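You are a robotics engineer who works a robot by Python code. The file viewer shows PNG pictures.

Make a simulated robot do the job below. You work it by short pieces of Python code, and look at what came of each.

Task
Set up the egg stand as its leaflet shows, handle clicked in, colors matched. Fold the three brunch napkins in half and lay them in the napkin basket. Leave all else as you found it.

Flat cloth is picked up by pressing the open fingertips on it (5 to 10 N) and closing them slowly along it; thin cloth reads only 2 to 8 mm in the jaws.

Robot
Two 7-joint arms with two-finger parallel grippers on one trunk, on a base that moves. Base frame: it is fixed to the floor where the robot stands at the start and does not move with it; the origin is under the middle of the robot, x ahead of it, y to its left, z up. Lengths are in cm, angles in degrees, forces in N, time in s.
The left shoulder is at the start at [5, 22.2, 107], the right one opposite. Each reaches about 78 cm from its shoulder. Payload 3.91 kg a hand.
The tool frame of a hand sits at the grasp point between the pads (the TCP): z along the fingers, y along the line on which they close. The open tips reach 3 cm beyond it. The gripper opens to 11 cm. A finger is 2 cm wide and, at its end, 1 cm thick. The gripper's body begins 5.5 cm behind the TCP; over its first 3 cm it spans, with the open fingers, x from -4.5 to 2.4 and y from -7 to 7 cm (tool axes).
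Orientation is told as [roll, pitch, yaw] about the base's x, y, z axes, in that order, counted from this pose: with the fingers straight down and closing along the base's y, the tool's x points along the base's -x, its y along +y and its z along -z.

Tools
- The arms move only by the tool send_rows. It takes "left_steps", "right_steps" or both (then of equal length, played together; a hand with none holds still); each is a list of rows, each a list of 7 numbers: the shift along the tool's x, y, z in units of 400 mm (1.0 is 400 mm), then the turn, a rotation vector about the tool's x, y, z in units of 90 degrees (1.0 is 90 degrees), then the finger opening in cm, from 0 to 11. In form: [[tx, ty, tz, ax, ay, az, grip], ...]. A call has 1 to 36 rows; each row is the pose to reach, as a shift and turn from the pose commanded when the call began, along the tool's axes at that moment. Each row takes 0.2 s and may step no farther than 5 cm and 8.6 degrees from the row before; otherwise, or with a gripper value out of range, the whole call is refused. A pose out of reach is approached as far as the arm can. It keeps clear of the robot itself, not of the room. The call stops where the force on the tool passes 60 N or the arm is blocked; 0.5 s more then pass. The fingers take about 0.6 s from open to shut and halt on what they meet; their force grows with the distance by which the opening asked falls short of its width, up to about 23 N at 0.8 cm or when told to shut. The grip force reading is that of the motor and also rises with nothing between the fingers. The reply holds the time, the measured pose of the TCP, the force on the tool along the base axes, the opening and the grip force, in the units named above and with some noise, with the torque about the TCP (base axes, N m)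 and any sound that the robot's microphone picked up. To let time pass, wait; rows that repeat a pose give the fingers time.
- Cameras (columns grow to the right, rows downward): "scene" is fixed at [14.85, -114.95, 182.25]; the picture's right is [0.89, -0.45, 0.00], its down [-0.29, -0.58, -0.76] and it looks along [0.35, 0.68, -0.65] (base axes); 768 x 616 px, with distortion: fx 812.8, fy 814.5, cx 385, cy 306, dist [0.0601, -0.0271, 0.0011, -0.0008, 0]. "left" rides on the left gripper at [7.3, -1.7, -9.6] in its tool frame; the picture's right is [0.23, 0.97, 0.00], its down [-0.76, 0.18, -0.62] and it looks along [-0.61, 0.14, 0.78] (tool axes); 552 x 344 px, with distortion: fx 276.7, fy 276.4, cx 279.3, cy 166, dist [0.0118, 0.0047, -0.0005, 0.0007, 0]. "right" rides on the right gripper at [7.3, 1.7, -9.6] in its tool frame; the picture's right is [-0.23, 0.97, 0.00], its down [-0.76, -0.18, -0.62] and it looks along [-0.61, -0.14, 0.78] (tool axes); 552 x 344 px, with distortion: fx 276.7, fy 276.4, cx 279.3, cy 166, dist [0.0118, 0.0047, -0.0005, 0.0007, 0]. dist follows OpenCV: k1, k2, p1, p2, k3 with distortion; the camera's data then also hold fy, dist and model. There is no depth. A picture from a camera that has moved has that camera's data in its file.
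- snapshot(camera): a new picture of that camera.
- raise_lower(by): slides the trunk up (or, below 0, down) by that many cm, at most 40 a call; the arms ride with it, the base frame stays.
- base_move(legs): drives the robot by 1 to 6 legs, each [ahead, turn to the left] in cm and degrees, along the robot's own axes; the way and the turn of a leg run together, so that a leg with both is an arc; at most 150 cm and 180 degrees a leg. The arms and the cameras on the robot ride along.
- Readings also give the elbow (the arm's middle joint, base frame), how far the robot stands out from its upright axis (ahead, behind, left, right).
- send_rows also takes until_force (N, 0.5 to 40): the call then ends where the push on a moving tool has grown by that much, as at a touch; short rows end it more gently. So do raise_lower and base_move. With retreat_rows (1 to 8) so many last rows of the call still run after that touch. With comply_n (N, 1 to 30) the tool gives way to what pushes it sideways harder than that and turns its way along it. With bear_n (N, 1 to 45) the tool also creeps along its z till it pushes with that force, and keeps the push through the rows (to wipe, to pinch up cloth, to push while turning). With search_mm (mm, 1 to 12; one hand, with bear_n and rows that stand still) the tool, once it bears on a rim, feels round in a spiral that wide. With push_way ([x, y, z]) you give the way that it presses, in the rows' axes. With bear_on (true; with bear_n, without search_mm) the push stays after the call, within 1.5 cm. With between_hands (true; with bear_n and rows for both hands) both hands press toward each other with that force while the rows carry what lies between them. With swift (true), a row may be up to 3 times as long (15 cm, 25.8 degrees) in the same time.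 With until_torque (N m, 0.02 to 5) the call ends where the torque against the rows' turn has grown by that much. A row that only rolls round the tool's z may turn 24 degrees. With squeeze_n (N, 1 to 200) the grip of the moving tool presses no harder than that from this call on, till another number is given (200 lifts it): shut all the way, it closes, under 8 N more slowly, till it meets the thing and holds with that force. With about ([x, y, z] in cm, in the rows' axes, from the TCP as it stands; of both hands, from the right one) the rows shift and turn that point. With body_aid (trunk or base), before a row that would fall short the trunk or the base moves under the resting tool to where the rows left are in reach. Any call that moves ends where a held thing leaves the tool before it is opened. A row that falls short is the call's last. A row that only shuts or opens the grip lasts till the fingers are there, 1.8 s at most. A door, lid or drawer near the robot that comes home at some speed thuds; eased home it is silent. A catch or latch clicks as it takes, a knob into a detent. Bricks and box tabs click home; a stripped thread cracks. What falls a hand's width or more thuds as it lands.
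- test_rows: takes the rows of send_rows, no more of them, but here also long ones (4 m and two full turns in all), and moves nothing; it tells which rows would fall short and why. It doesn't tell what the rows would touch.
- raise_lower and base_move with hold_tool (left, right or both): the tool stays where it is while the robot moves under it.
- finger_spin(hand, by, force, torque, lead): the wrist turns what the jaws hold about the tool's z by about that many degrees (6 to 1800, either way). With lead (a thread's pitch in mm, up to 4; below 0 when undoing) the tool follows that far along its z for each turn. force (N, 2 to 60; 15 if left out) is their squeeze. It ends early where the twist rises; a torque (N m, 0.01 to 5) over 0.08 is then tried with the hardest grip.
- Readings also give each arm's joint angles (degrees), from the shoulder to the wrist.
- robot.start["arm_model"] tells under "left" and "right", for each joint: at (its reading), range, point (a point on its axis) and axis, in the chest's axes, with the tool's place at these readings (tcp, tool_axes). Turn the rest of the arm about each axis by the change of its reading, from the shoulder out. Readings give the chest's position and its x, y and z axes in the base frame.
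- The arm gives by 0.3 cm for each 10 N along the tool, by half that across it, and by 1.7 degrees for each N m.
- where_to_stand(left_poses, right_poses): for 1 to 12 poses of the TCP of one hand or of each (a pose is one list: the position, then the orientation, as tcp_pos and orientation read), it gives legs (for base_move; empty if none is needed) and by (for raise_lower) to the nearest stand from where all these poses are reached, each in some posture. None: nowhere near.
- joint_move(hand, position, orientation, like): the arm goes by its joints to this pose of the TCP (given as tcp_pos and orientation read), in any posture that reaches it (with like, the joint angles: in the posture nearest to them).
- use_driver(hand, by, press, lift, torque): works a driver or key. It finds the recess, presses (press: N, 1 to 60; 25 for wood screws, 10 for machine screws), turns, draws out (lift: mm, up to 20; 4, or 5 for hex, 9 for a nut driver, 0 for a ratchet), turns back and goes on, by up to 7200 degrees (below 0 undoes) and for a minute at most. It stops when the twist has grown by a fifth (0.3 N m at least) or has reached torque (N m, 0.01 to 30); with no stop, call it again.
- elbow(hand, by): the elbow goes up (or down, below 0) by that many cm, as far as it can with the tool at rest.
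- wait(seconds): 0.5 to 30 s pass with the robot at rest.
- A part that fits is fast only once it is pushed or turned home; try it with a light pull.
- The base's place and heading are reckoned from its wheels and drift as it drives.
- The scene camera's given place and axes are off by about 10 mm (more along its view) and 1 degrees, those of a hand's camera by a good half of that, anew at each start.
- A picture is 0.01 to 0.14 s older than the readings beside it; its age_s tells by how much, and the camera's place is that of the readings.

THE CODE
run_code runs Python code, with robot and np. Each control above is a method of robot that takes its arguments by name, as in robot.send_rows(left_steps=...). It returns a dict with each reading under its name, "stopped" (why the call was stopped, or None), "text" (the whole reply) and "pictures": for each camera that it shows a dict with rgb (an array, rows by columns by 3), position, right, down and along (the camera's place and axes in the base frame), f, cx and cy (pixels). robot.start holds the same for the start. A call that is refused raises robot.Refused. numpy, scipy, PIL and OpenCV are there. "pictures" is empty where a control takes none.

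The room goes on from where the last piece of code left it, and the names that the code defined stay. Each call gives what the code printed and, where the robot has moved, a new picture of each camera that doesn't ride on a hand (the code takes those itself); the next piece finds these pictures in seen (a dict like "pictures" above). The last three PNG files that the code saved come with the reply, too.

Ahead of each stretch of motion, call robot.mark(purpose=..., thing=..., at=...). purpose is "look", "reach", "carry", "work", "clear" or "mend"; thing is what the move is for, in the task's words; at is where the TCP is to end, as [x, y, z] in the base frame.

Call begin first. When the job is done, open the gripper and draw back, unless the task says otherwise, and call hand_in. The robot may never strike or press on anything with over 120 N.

Request:
begin()

```text
The code runs in /workdir/runs/start0.
time_s: 0.0
left_tcp_pos: [39.57, -7.83, 99.24]
left_orientation: [0.0, 0.1, 0.1]
left_ft_force: [0.0, 0.0, 0.0]
left_ft_torque: [0.0, 0.0, 0.0]
left_finger_gap: 11.0
left_gripper_force: 0.1
left_joint angles: [104.8, 0.0, -86.2, 80.9, -75.9, 95.9, -97.8]
left_elbow: [33.7, 20.2, 114.8]
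right_tcp_pos: [16.1, -55.35, 103.65]
right_orientation: [-0.1, 0.1, 0.0]
right_ft_force: [0.0, 0.0, 0.0]
right_ft_torque: [0.0, 0.0, 0.0]
right_finger_gap: 11.0
right_gripper_force: 0.1
right_joint angles: [122.4, 10.5, 76.2, 106.5, 57.6, 87.2, 59.8]
right_elbow: [29.2, -29.6, 122.9]
trunk travel left (down, up): [-31.2, 17.0]
robot x, y, heading: [-0.07, 0.05, 0.0]
stands out: [44.0, 29.0, 29.0, 62.0]
chest position: [-0.0, 0.0, 107.04]
chest axes: [[1.0, 0.0, 0.0], [0.0, 1.0, 0.0], [0.0, 0.0, 1.0]]
at 0 s; pictures: scene
```

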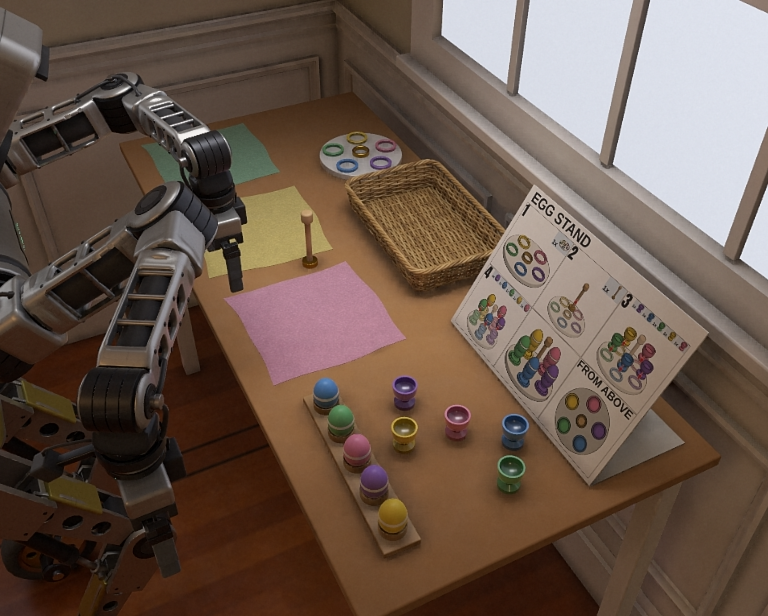

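```python
from PIL import Image
import cv2, json
print(robot.start.keys())
print({k:(v if k!='rgb' else v.shape) for k,v in robot.start['pictures']['scene'].items()})
sc=robot.start['pictures']['scene']
im=Image.fromarray(sc['rgb'])
im.crop((440,170,720,500)).resize((1260,1485),Image.LANCZOS).save('leaf.png')
pl=robot.snapshot(camera='left')['pictures']['left']
pr=robot.snapshot(camera='right')['pictures']['right']
Image.fromarray(pl['rgb']).resize((1104,688),Image.LANCZOS).save('l.png')
Image.fromarray(pr['rgb']).resize((1104,688),Image.LANCZOS).save('r.png')
print({k:(v if k!='rgb' else v.shape) for k,v in pl.items()})
print(json.dumps(robot.start['arm_model'],default=str))
```

```text
dict_keys(['stopped', 'text', 'time_s', 'left_tcp_pos', 'left_orientation', 'left_ft_force', 'left_ft_torque', 'left_finger_gap', 'left_gripper_force', 'left_joint angles', 'left_elbow', 'right_tcp_pos', 'right_orientation', 'right_ft_force', 'right_ft_torque', 'right_finger_gap', 'right_gripper_force', 'right_joint angles', 'right_elbow', 'trunk travel left (down, up)', 'robot x, y, heading', 'stands out', 'chest position', 'chest axes', 'pictures', 'arm_model'])
{'position': array([  14.85, -114.95,  182.25]), 'right': array([ 0.8914, -0.4533,  0.    ]), 'down': array([-0.2934, -0.577 , -0.7622]), 'along': array([ 0.3455,  0.6794, -0.6473]), 'f': 812.8, 'cx': 385.0, 'cy': 306.0, 'fy': 814.5, 'dist': array([ 0.0601, -0.0271,  0.0011, -0.0008,  0.    ]), 'model': 'radial', 'age_s': 0.017, 'rgb': (616, 768, 3)}
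{'position': array([ 32.23,  -9.53, 108.9 ]), 'right': array([-0.2293,  0.9734, -0.0016]), 'down': array([0.7617, 0.1804, 0.6223]), 'along': array([ 0.606 ,  0.1416, -0.7827]), 'f': 276.7, 'cx': 279.3, 'cy': 166.0, 'fy': 276.4, 'dist': array([ 0.0118,  0.0047, -0.0005,  0.0007,  0.    ]), 'model': 'radial', 'age_s': 0.045, 'rgb': (344, 552, 3)}
{"left": {"at": [104.77, 0.02, -86.18, 80.87, -75.85, 95.94, -97.81], "range": [[-66.0, 170.0], [-23.0, 147.0], [-147.0, 147.0], [2.0, 144.0], [-164.0, 164.0], [-115.0, 115.0], [-172.0, 172.0]], "point": [[5.0, 15.78, 0.0], [5.0, 22.22, 0.0], [13.63, 22.23, 2.28], [33.74, 20.24, 7.72], [36.92, 11.48, 9.16], [39.6, -7.82, 11.2], [39.59, -7.82, 5.7]], "axis": [[0.0, -1.0, 0.0], [-0.2549, 0.0, 0.967], [-0.967, -0.0003, -0.2549], [0.2544, -0.0666, -0.9648], [-0.137, 0.9851, -0.1041], [0.9905, 0.1376, -0.0017], [0.0016, 0.0008, 1.0]], "slides": [false, false, false, false, false, false, false], "tcp": [39.57, -7.83, -7.8], "tool_axes": [[-1.0, -0.0017, 0.0016], [-0.0017, 1.0, -0.0008], [-0.0016, -0.0008, -1.0]]}, "right": {"at": [122.4, 10.5, 76.16, 106.52, 57.57, 87.18, 59.78], "range": [[-66.0, 170.0], [-23.0, 147.0], [-147.0, 147.0], [2.0, 144.0], [-164.0, 164.0], [-115.0, 115.0], [-172.0, 172.0]], "point": [[5.0, -15.78, 0.0], [5.0, -22.22, 0.0], [12.41, -23.85, 4.7], [29.15, -29.56, 15.89], [25.96, -38.41, 16.53], [16.12, -55.32, 15.61], [16.11, -55.33, 10.11]], "axis": [[0.0, -1.0, 0.0], [0.5358, 0.0, -0.8443], [0.8302, -0.1822, 0.5268], [0.4834, -0.2352, -0.8432], [-0.5022, -0.8634, -0.0471], [0.8644, -0.5028, -0.0001], [-0.0012, -0.0018, -1.0]], "slides": [false, false, false, false, false, false, false], "tcp": [16.1, -55.35, -3.39], "tool_axes": [[-1.0, -0.0006, 0.0012], [-0.0006, 1.0, -0.0018], [-0.0012, -0.0018, -1.0]]}}
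at 0 s; pictures: leaf.png, l.png, r.png
```

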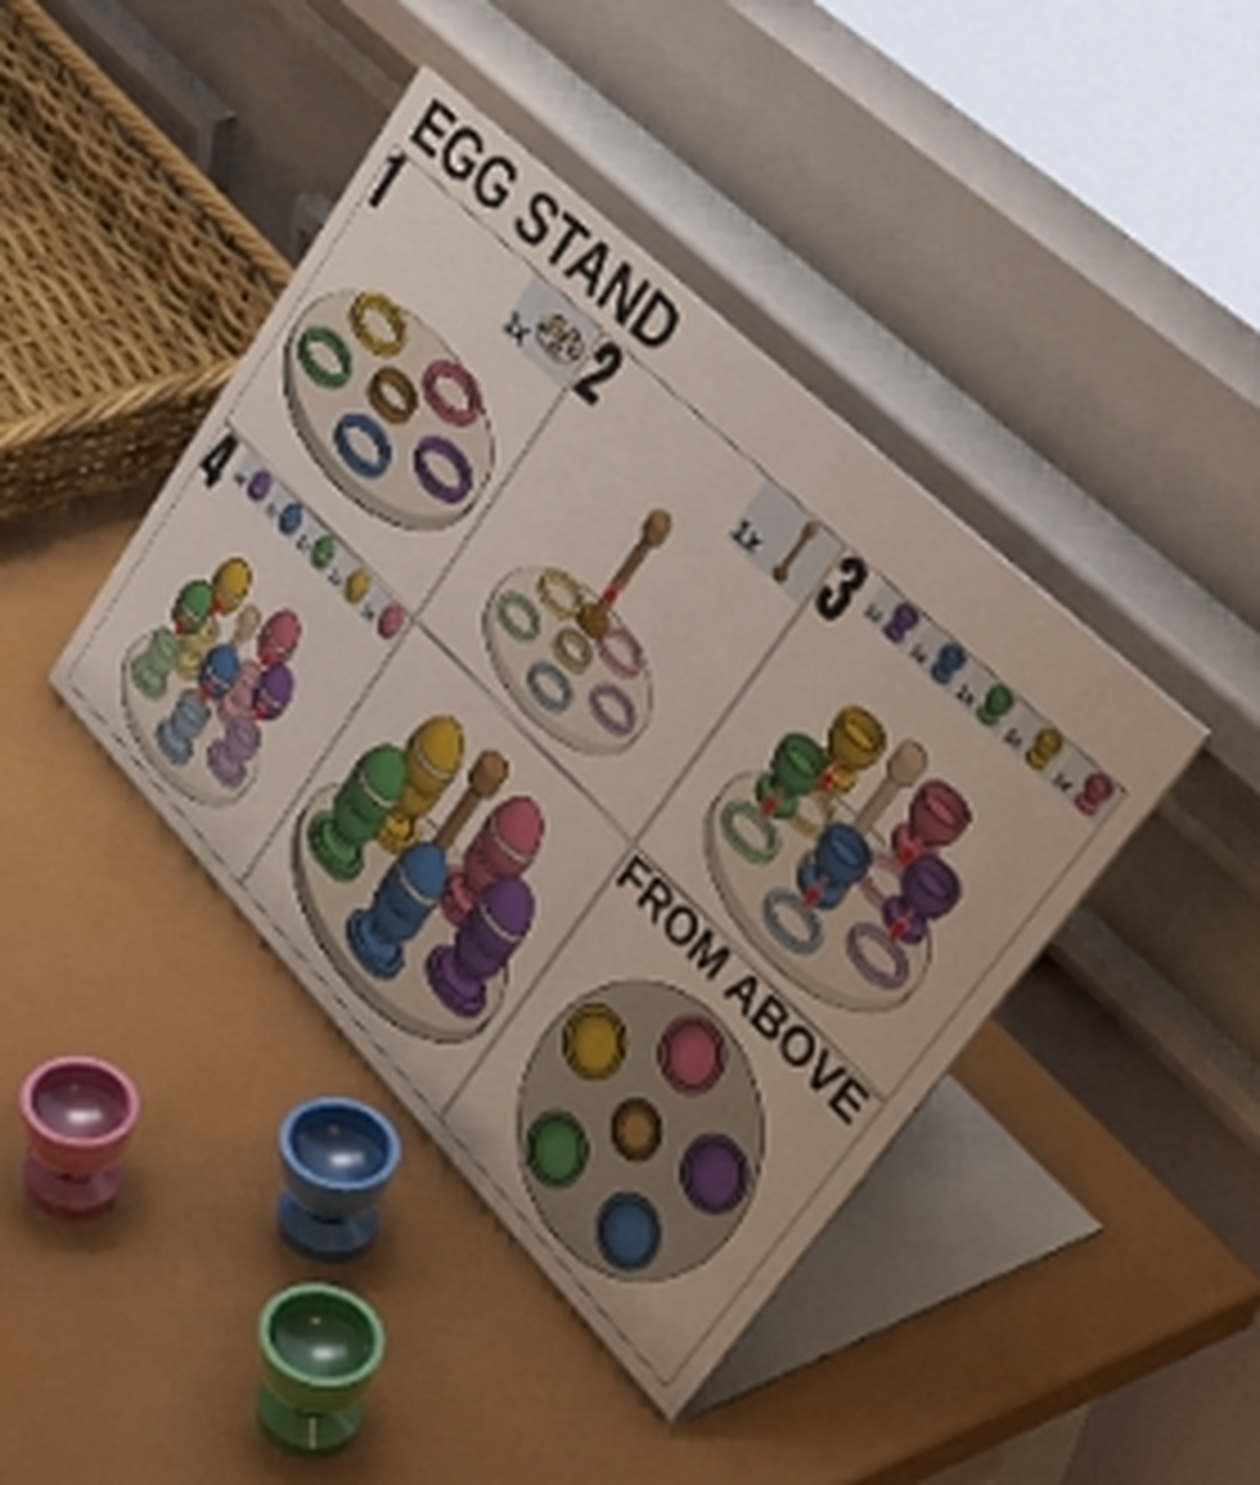

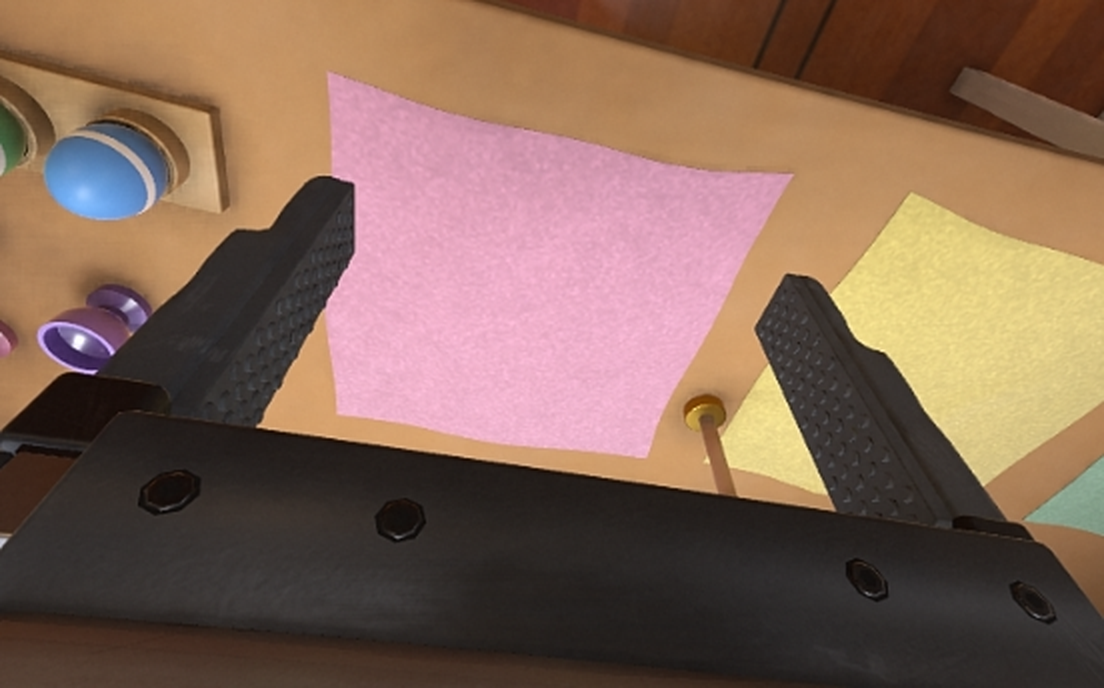

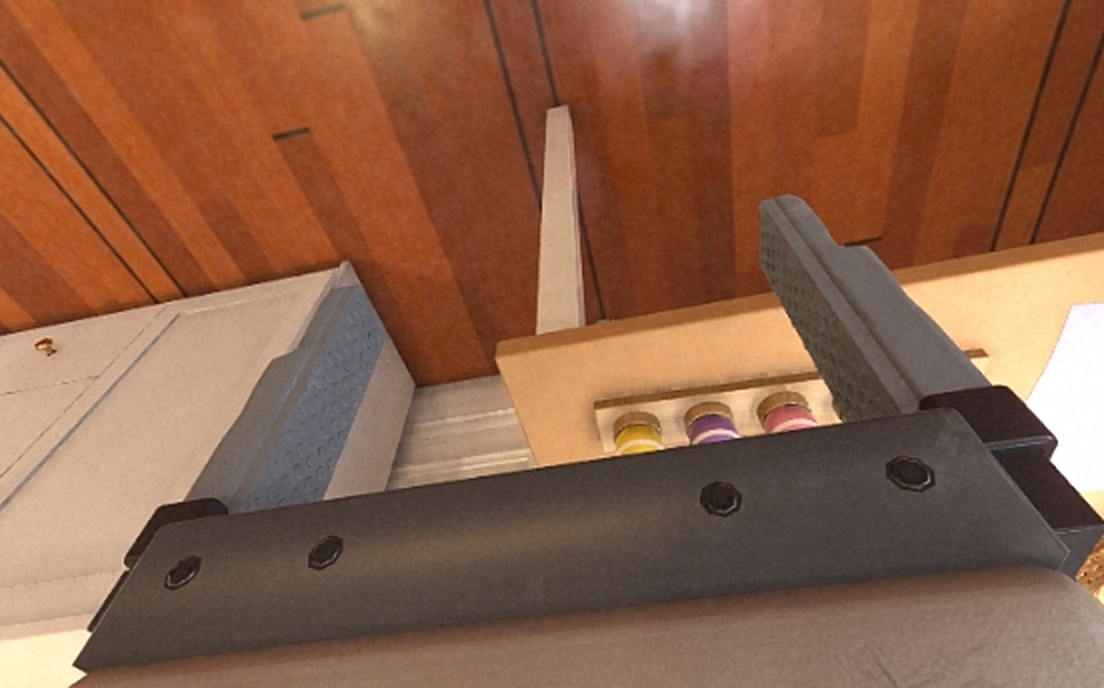

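```python
def crop(p,box,s,name):
    im=Image.fromarray(p['rgb']).crop(box)
    im=im.resize((int(im.width*s),int(im.height*s)),Image.BICUBIC); im.save(name)
crop(sc,(290,360,550,570),5,'a.png')
crop(sc,(280,110,460,290),7,'b.png')
crop(sc,(110,100,430,400),4,'c.png')
def KK(p): return np.array([[p['f'],0,p['cx']],[0,p.get('fy',p['f']),p['cy']],[0,0,1]])
def ray(p,u,v):
    xy=cv2.undistortPoints(np.array([[[u,v]]],float),KK(p),np.array(p['dist'],float))[0,0]
    d=np.array(p['right'])*xy[0]+np.array(p['down'])*xy[1]+np.array(p['along'])
    return np.array(p['position'],float), d/np.linalg.norm(d)
def onz(p,u,v,z):
    o,d=ray(p,u,v); return o+d*(z-o[2])/d[2]
def proj(p,P):
    P=np.atleast_2d(np.array(P,float))-np.array(p['position'])
    Q=np.stack([P@p['right'],P@p['down'],P@p['along']],1)
    return cv2.projectPoints(Q,np.zeros(3),np.zeros(3),KK(p),np.array(p['dist'],float))[0][:,0]
def tri(obs):
    A=np.zeros((3,3));b=np.zeros(3);rs=[]
    for p,u,v in obs:
        o,d=ray(p,u,v);M=np.eye(3)-np.outer(d,d);A+=M;b+=M@o;rs.append((o,M))
    X=np.linalg.solve(A,b)
    return X,[round(float(np.linalg.norm(M@(X-o))),2) for o,M in rs]
np.set_printoptions(precision=2,suppress=True)
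print(tri([(sc,224,299),(pl,793/2,174/2)]))
print(tri([(sc,274,384),(pl,328/2,71/2)]))
print(tri([(sc,405,338),(pl,338/2,413/2)]))
print(tri([(sc,345,263),(pl,648/2,458/2)]))
print(tri([(sc,311,262),(pl,704/2,413/2)]))
```

```text
(array([40.59,  3.72, 83.77]), [0.67, 0.67])
(array([ 41.81, -18.6 ,  80.92]), [0.6, 0.6])
(array([ 67.49, -18.56,  80.07]), [1.04, 1.04])
(array([67.24,  6.75, 80.02]), [1.16, 1.16])
(array([60.43,  8.73, 81.03]), [1.4, 1.4])
at 0 s; pictures: a.png, b.png, c.png
```

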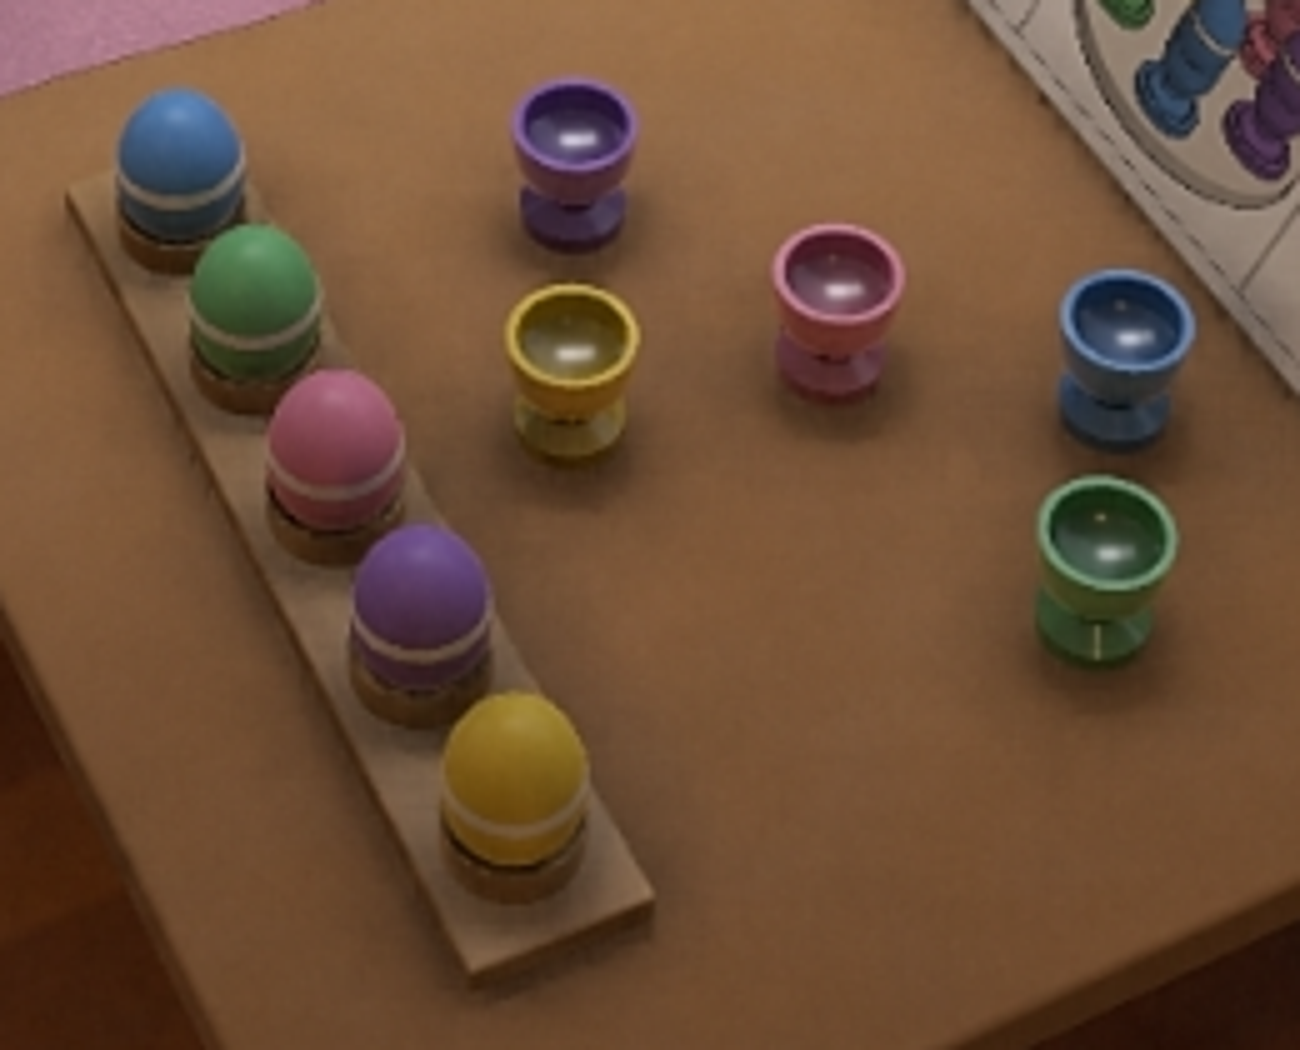

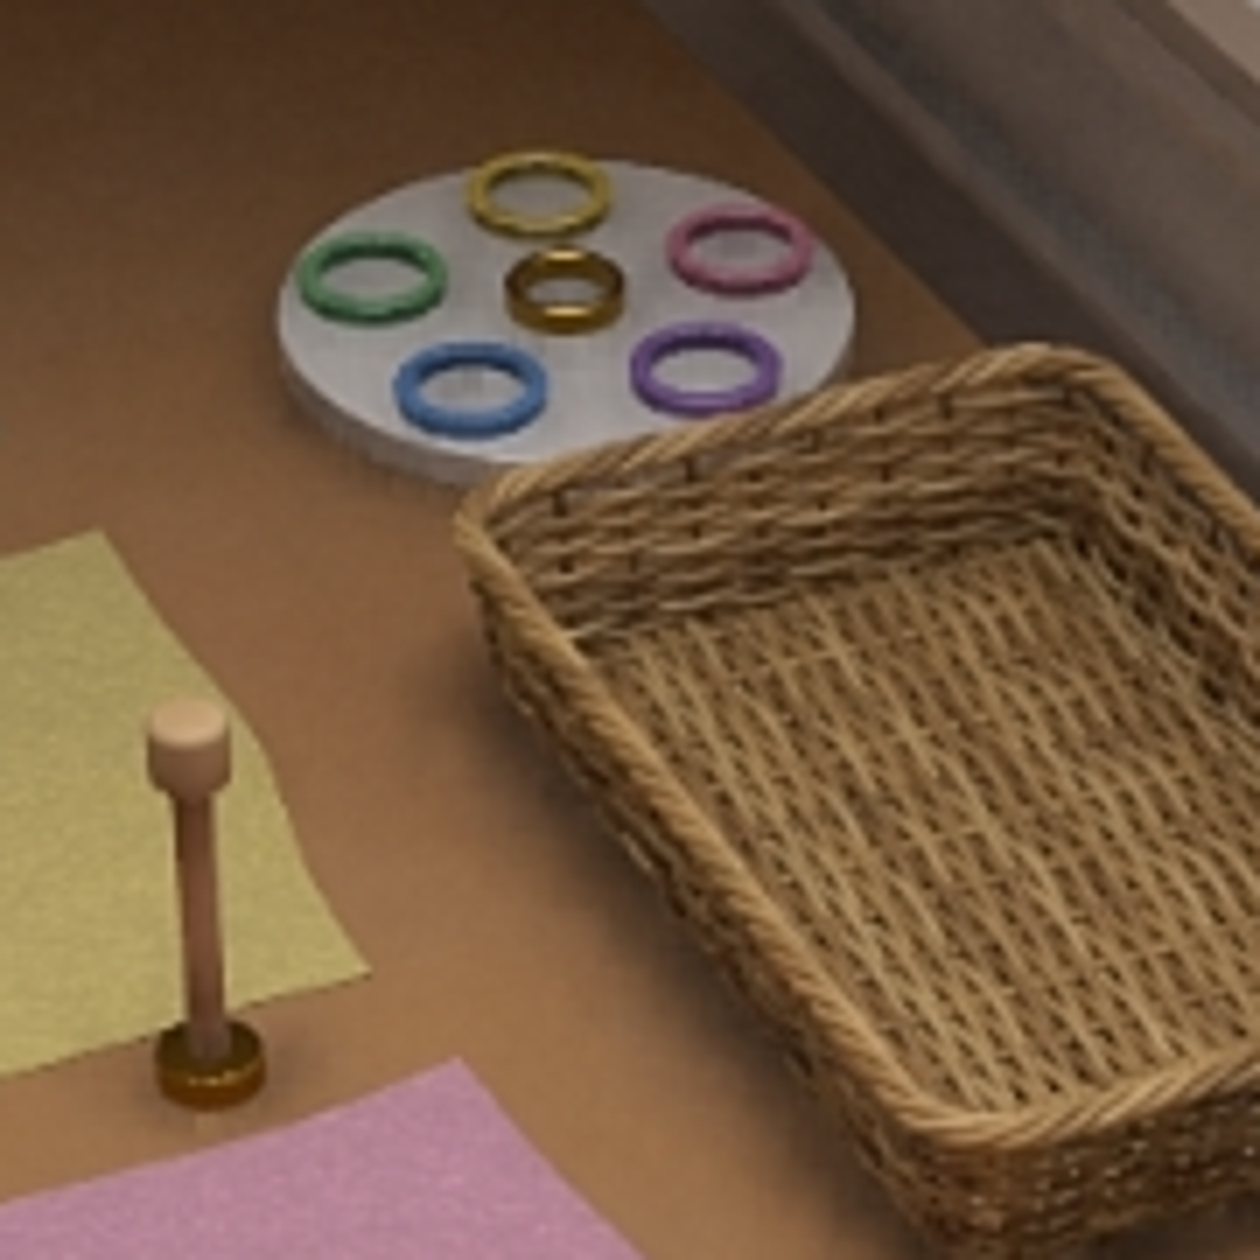

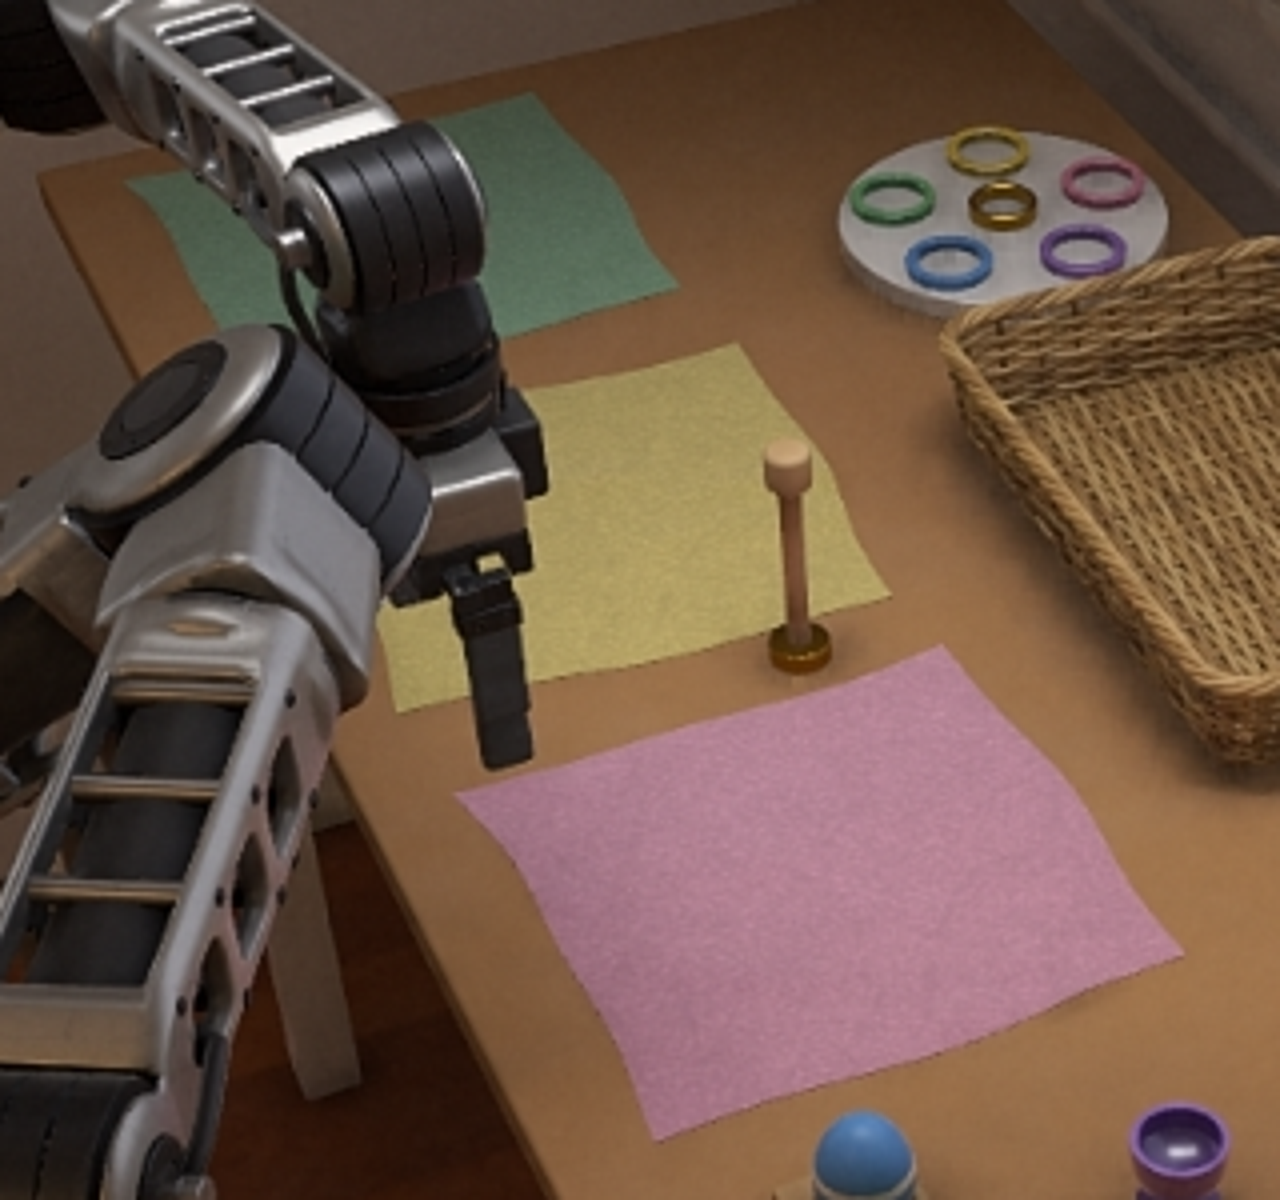

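```python
from scipy.spatial.transform import Rotation as Rot
from scipy.optimize import least_squares
def s_c(x,y): return (110+x/4-0.5,100+y/4-0.5)
def s_a(x,y): return (290+x/5-0.5,360+y/5-0.5)
def s_b(x,y): return (280+x/7-0.5,110+y/7-0.5)
def h2(x,y): return (x/2-0.5,y/2-0.5)
for z in (74,76,78,80):
    print(z)
    for n,uv in dict(p1=s_c(456,794),p2=s_c(657,1140),p3=s_c(1184,954),p4=s_c(942,645),y1=s_c(398,712),y2=s_c(891,596),y3=s_c(738,344),g1=s_c(127,184),g2=s_c(533,93),g3=s_c(679,287),handle=s_c(800,655),tabNL=s_c(38,175),tabFR=(719,458),tabFL=(352,93)).items():
        print('  ',n,onz(sc,*uv,z),end='')
    print()
    for n,uv in dict(p1=h2(793,174),p2=h2(328,71),p3=h2(338,413),p4=h2(648,458),y1=h2(911,193),y2=h2(703,462),handle=h2(704,413)).items():
        print('  ',n,onz(pl,*uv,z),end='')
    print()
crop(pl,(0,0,200,220),6,'a.png')
crop(pl,(300,60,552,300),5,'b.png')
crop(pr,(230,100,552,260),4,'c.png')
```

```text
74
   p1 [43.91 16.16 74.  ]   p2 [ 44.23 -11.92  74.  ]   p3 [ 71.83 -11.8   74.  ]   p4 [71.74 16.34 74.  ]   y1 [43.34 24.12 74.  ]   y2 [71.1  21.75 74.  ]   y3 [73.41 50.09 74.  ]   g1 [44.76 86.58 74.  ]   g2 [73.  86.7 74. ]   g3 [72.62 58.07 74.  ]   handle [64.43 19.04 74.  ]   tabNL [39.82 90.36 74.  ]   tabFR [104.7  -61.56  74.  ]   tabFL [107.98  89.7   74.  ]
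   p1 [42.82  8.57 74.  ]   p2 [ 43.35 -20.85  74.  ]   p3 [ 72.97 -20.7   74.  ]   p4 [72.52  8.82 74.  ]   y1 [42.26 16.81 74.  ]   y2 [71.84 14.28 74.  ]   handle [65.28 11.68 74.  ]
76
   p1 [43.37 13.74 76.  ]   p2 [ 43.68 -13.82  76.  ]   p3 [ 70.77 -13.71  76.  ]   p4 [70.69 13.92 76.  ]   y1 [42.81 21.55 76.  ]   y2 [70.06 19.23 76.  ]   y3 [72.32 47.05 76.  ]   g1 [44.21 82.86 76.  ]   g2 [71.93 82.97 76.  ]   g3 [71.55 54.87 76.  ]   handle [63.51 16.57 76.  ]   tabNL [39.36 86.56 76.  ]   tabFR [103.04 -62.54  76.  ]   tabFL [106.26  85.91  76.  ]
   p1 [42.21  7.53 76.  ]   p2 [ 42.71 -20.21  76.  ]   p3 [ 70.63 -20.06  76.  ]   p4 [70.21  7.76 76.  ]   y1 [41.69 15.3  76.  ]   y2 [69.57 12.92 76.  ]   handle [63.38 10.47 76.  ]
78
   p1 [42.84 11.31 78.  ]   p2 [ 43.14 -15.73  78.  ]   p3 [ 69.72 -15.62  78.  ]   p4 [69.64 11.49 78.  ]   y1 [42.29 18.98 78.  ]   y2 [69.02 16.7  78.  ]   y3 [71.24 44.   78.  ]   g1 [43.66 79.13 78.  ]   g2 [70.85 79.25 78.  ]   g3 [70.48 51.67 78.  ]   handle [62.6  14.09 78.  ]   tabNL [38.9  82.77 78.  ]   tabFR [101.38 -63.53  78.  ]   tabFL [104.54  82.13  78.  ]
   p1 [41.6   6.49 78.  ]   p2 [ 42.07 -19.56  78.  ]   p3 [ 68.3  -19.42  78.  ]   p4 [67.9   6.71 78.  ]   y1 [41.11 13.79 78.  ]   y2 [67.3  11.55 78.  ]   handle [61.49  9.25 78.  ]
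80
   p1 [42.3   8.89 80.  ]   p2 [ 42.6  -17.63  80.  ]   p3 [ 68.67 -17.52  80.  ]   p4 [68.59  9.07 80.  ]   y1 [41.76 16.41 80.  ]   y2 [67.98 14.18 80.  ]   y3 [70.16 40.95 80.  ]   g1 [43.1  75.41 80.  ]   g2 [69.78 75.52 80.  ]   g3 [69.41 48.48 80.  ]   handle [61.68 11.62 80.  ]   tabNL [38.44 78.98 80.  ]   tabFR [ 99.72 -64.52  80.  ]   tabFL [102.82  78.35  80.  ]
   p1 [41.    5.46 80.  ]   p2 [ 41.44 -18.91  80.  ]   p3 [ 65.96 -18.78  80.  ]   p4 [65.59  5.66 80.  ]   y1 [40.54 12.28 80.  ]   y2 [65.03 10.19 80.  ]   handle [59.6   8.03 80.  ]
at 0 s; pictures: a.png, b.png, c.png
```

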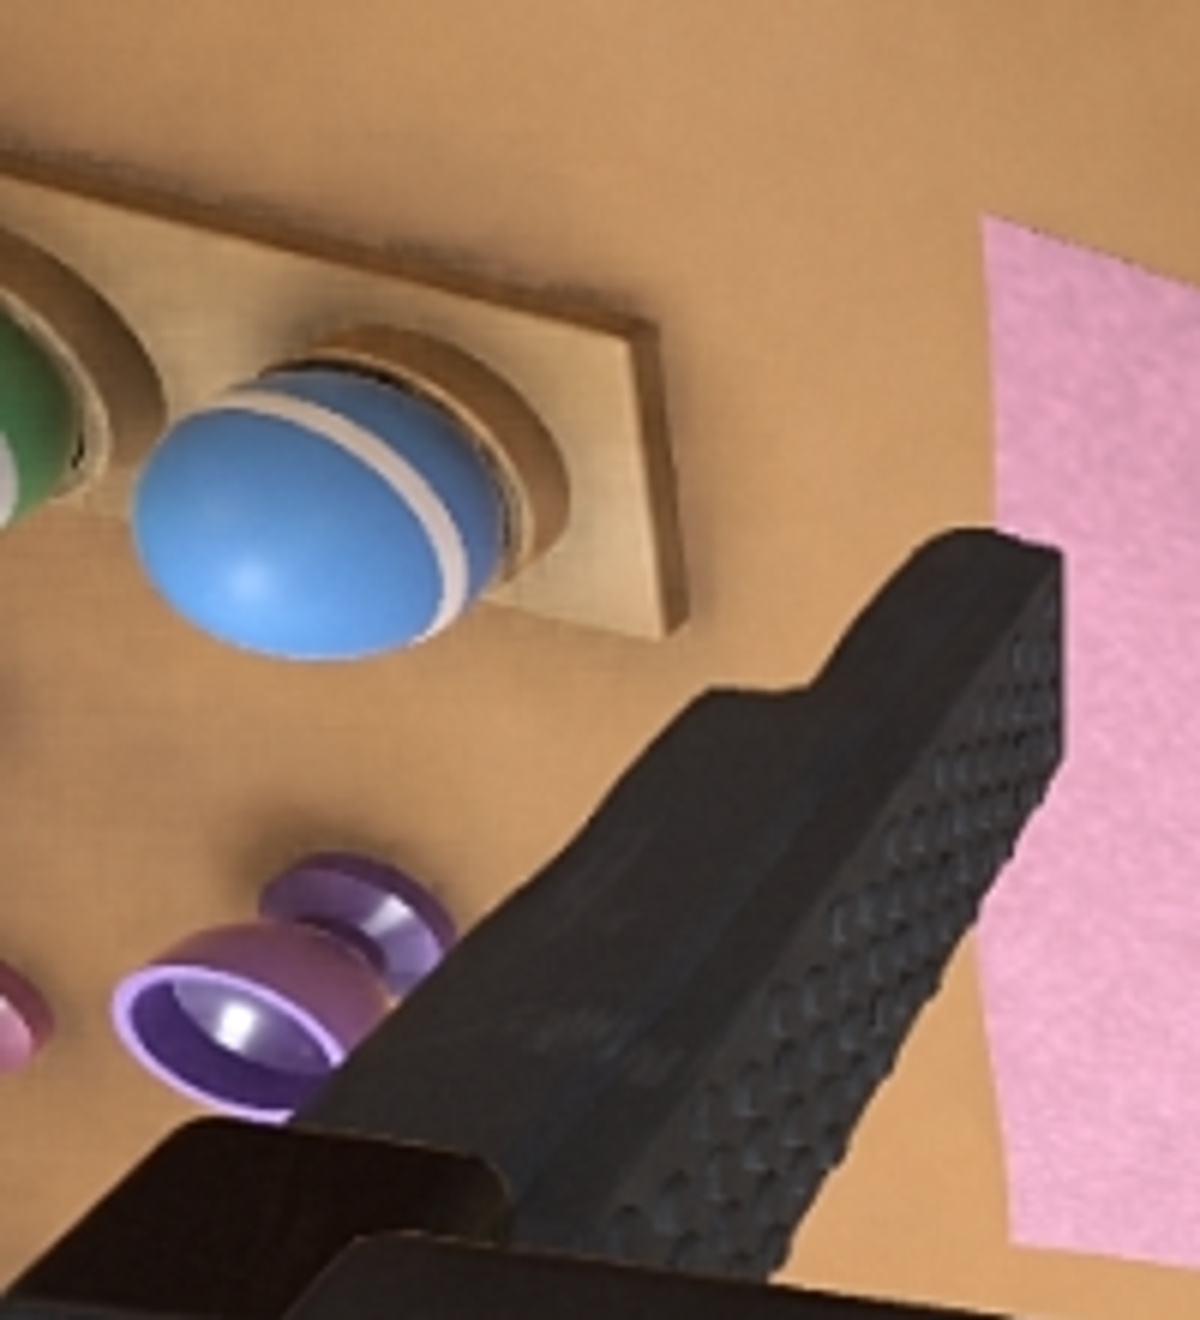

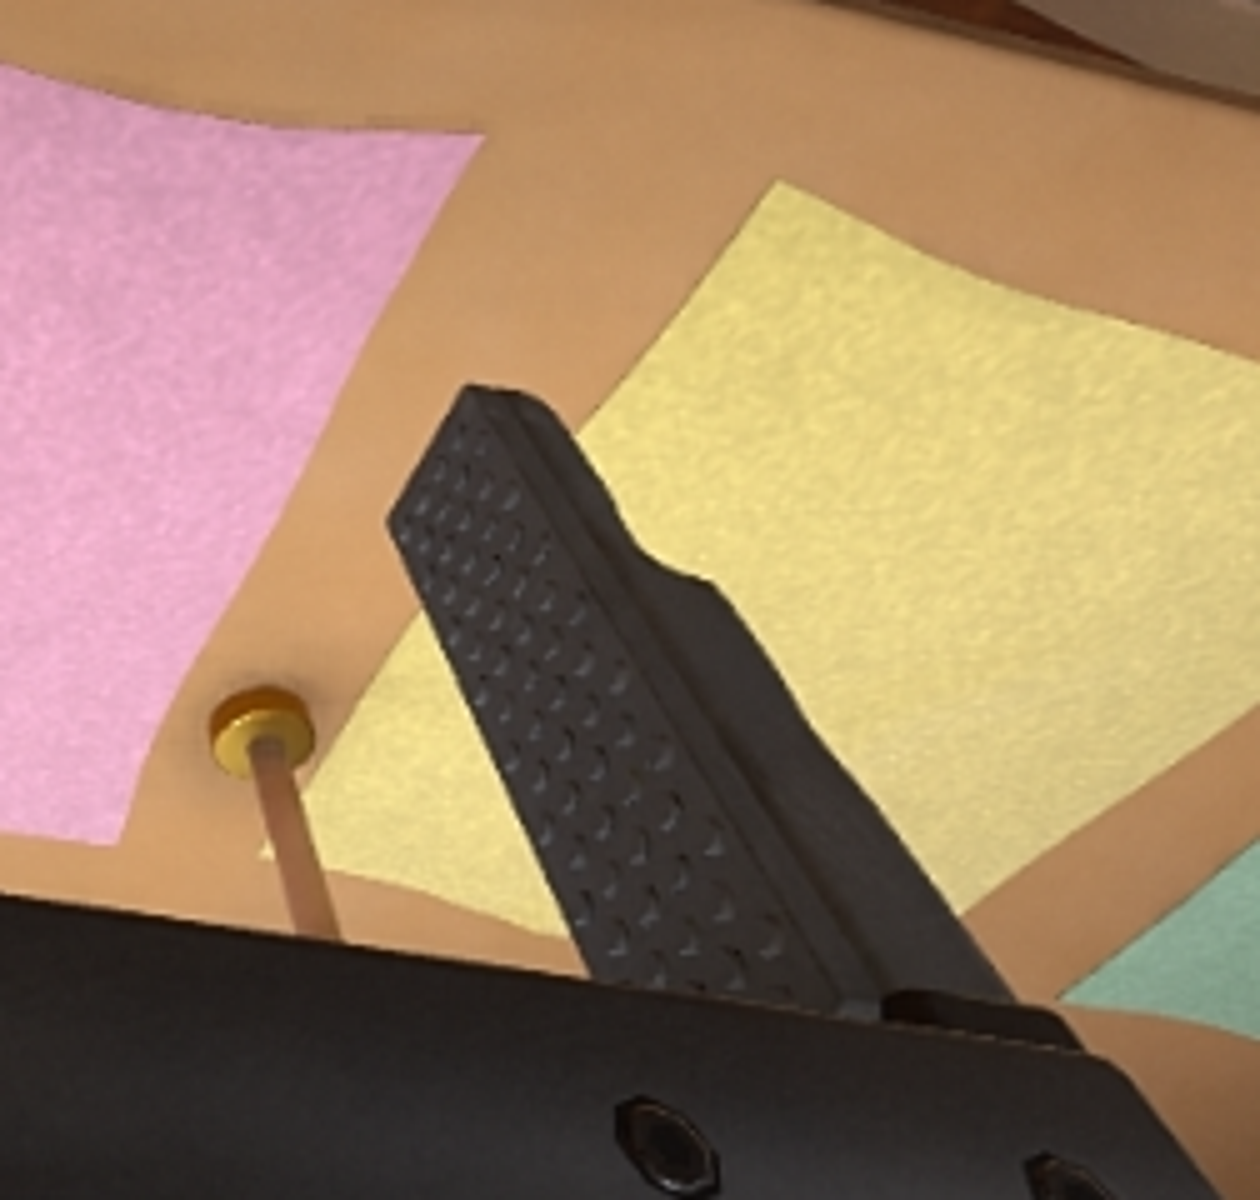

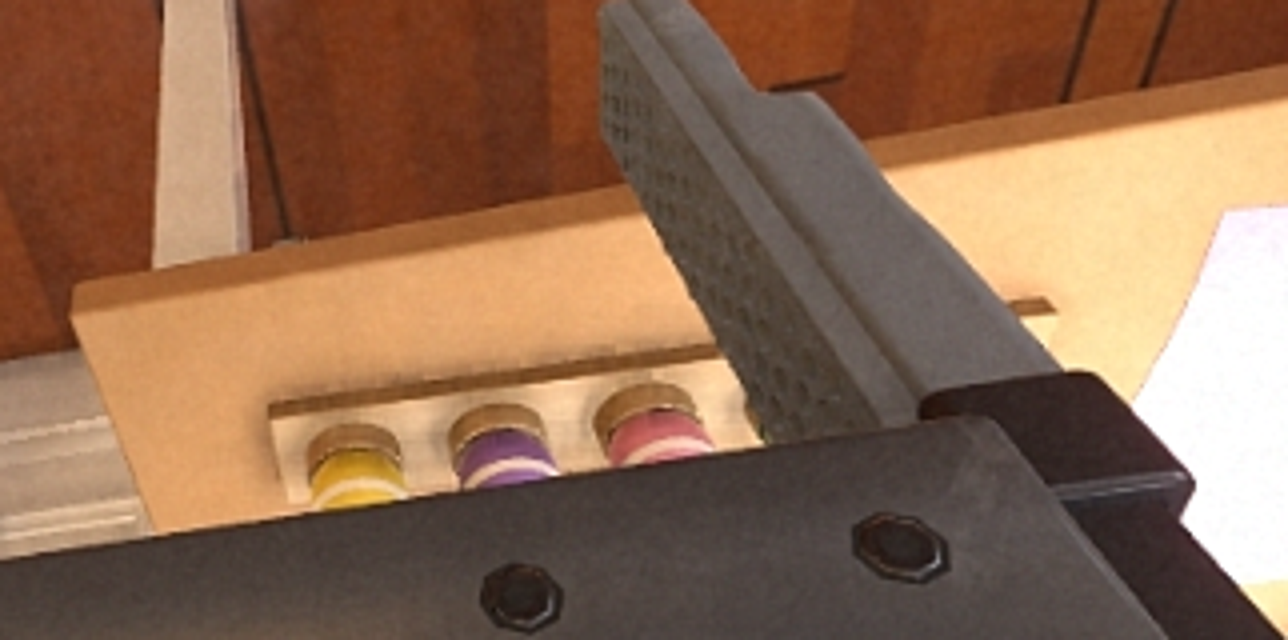

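```python
R0=np.diag([-1.,1,-1])
def Rof(o): return Rot.from_euler('xyz',o,degrees=True).as_matrix()@R0
def oof(R): return Rot.from_matrix(R@R0.T).as_euler('xyz',degrees=True)
def l_a(x,y): return (x/6-.5,y/6-.5)
def l_b(x,y): return (300+x/5-.5,60+y/5-.5)
def r_c(x,y): return (230+x/4-.5,100+y/4-.5)
def corr(p,c):
    q=dict(p); M=np.stack([p['right'],p['down'],p['along']],1)
    q['position']=np.array(p['position'])+M@c[:3]
    M2=M@Rot.from_rotvec(np.radians(c[3:6])).as_matrix()
    q['right'],q['down'],q['along']=M2[:,0],M2[:,1],M2[:,2]
    return q
sc['cam']='scene';pl['cam']='left';pr['cam']='right'
st=robot.start
TL=np.array(st['left_tcp_pos']);RL=Rof(st['left_orientation']);TR=np.array(st['right_tcp_pos']);RR=Rof(st['right_orientation'])
for sx in (1,-1):
  for sy in (1,-1):
    print(sx,sy,proj(pl,TL+RL@[sx,5.5*sy,3]),proj(pr,TR+RR@[sx,5.5*sy,3]),proj(sc,TL+RL@[sx,6.5*sy,3]),proj(sc,TR+RR@[sx,6.5*sy,3]))
print(l_a(1060,550),l_a(1063,758),l_b(470,385),l_b(388,520))
crop(sc,(200,220,280,300),10,'a.png');crop(sc,(120,480,220,600),8,'b.png');crop(pr,(130,80,450,240),4,'c.png')
```

```text
1 1 [[384.15 132.92]] [[387.02  86.7 ]] [[209.4  265.75]] [[135.39 507.85]]
1 -1 [[171.52  87.72]] [[173.03 131.86]] [[234.27 309.35]] [[164.37 597.81]]
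-1 1 [[368.18 161.84]] [[386.53 122.93]] [[220.57 262.58]] [[152.2  501.37]]
-1 -1 [[171.94 123.59]] [[189.11 160.99]] [[246.03 305.73]] [[182.63 589.91]]
(176.16666666666666, 91.16666666666667) (176.66666666666666, 125.83333333333333) (393.5, 136.5) (377.1, 163.5)
at 0 s; pictures: a.png, b.png, c.png
```

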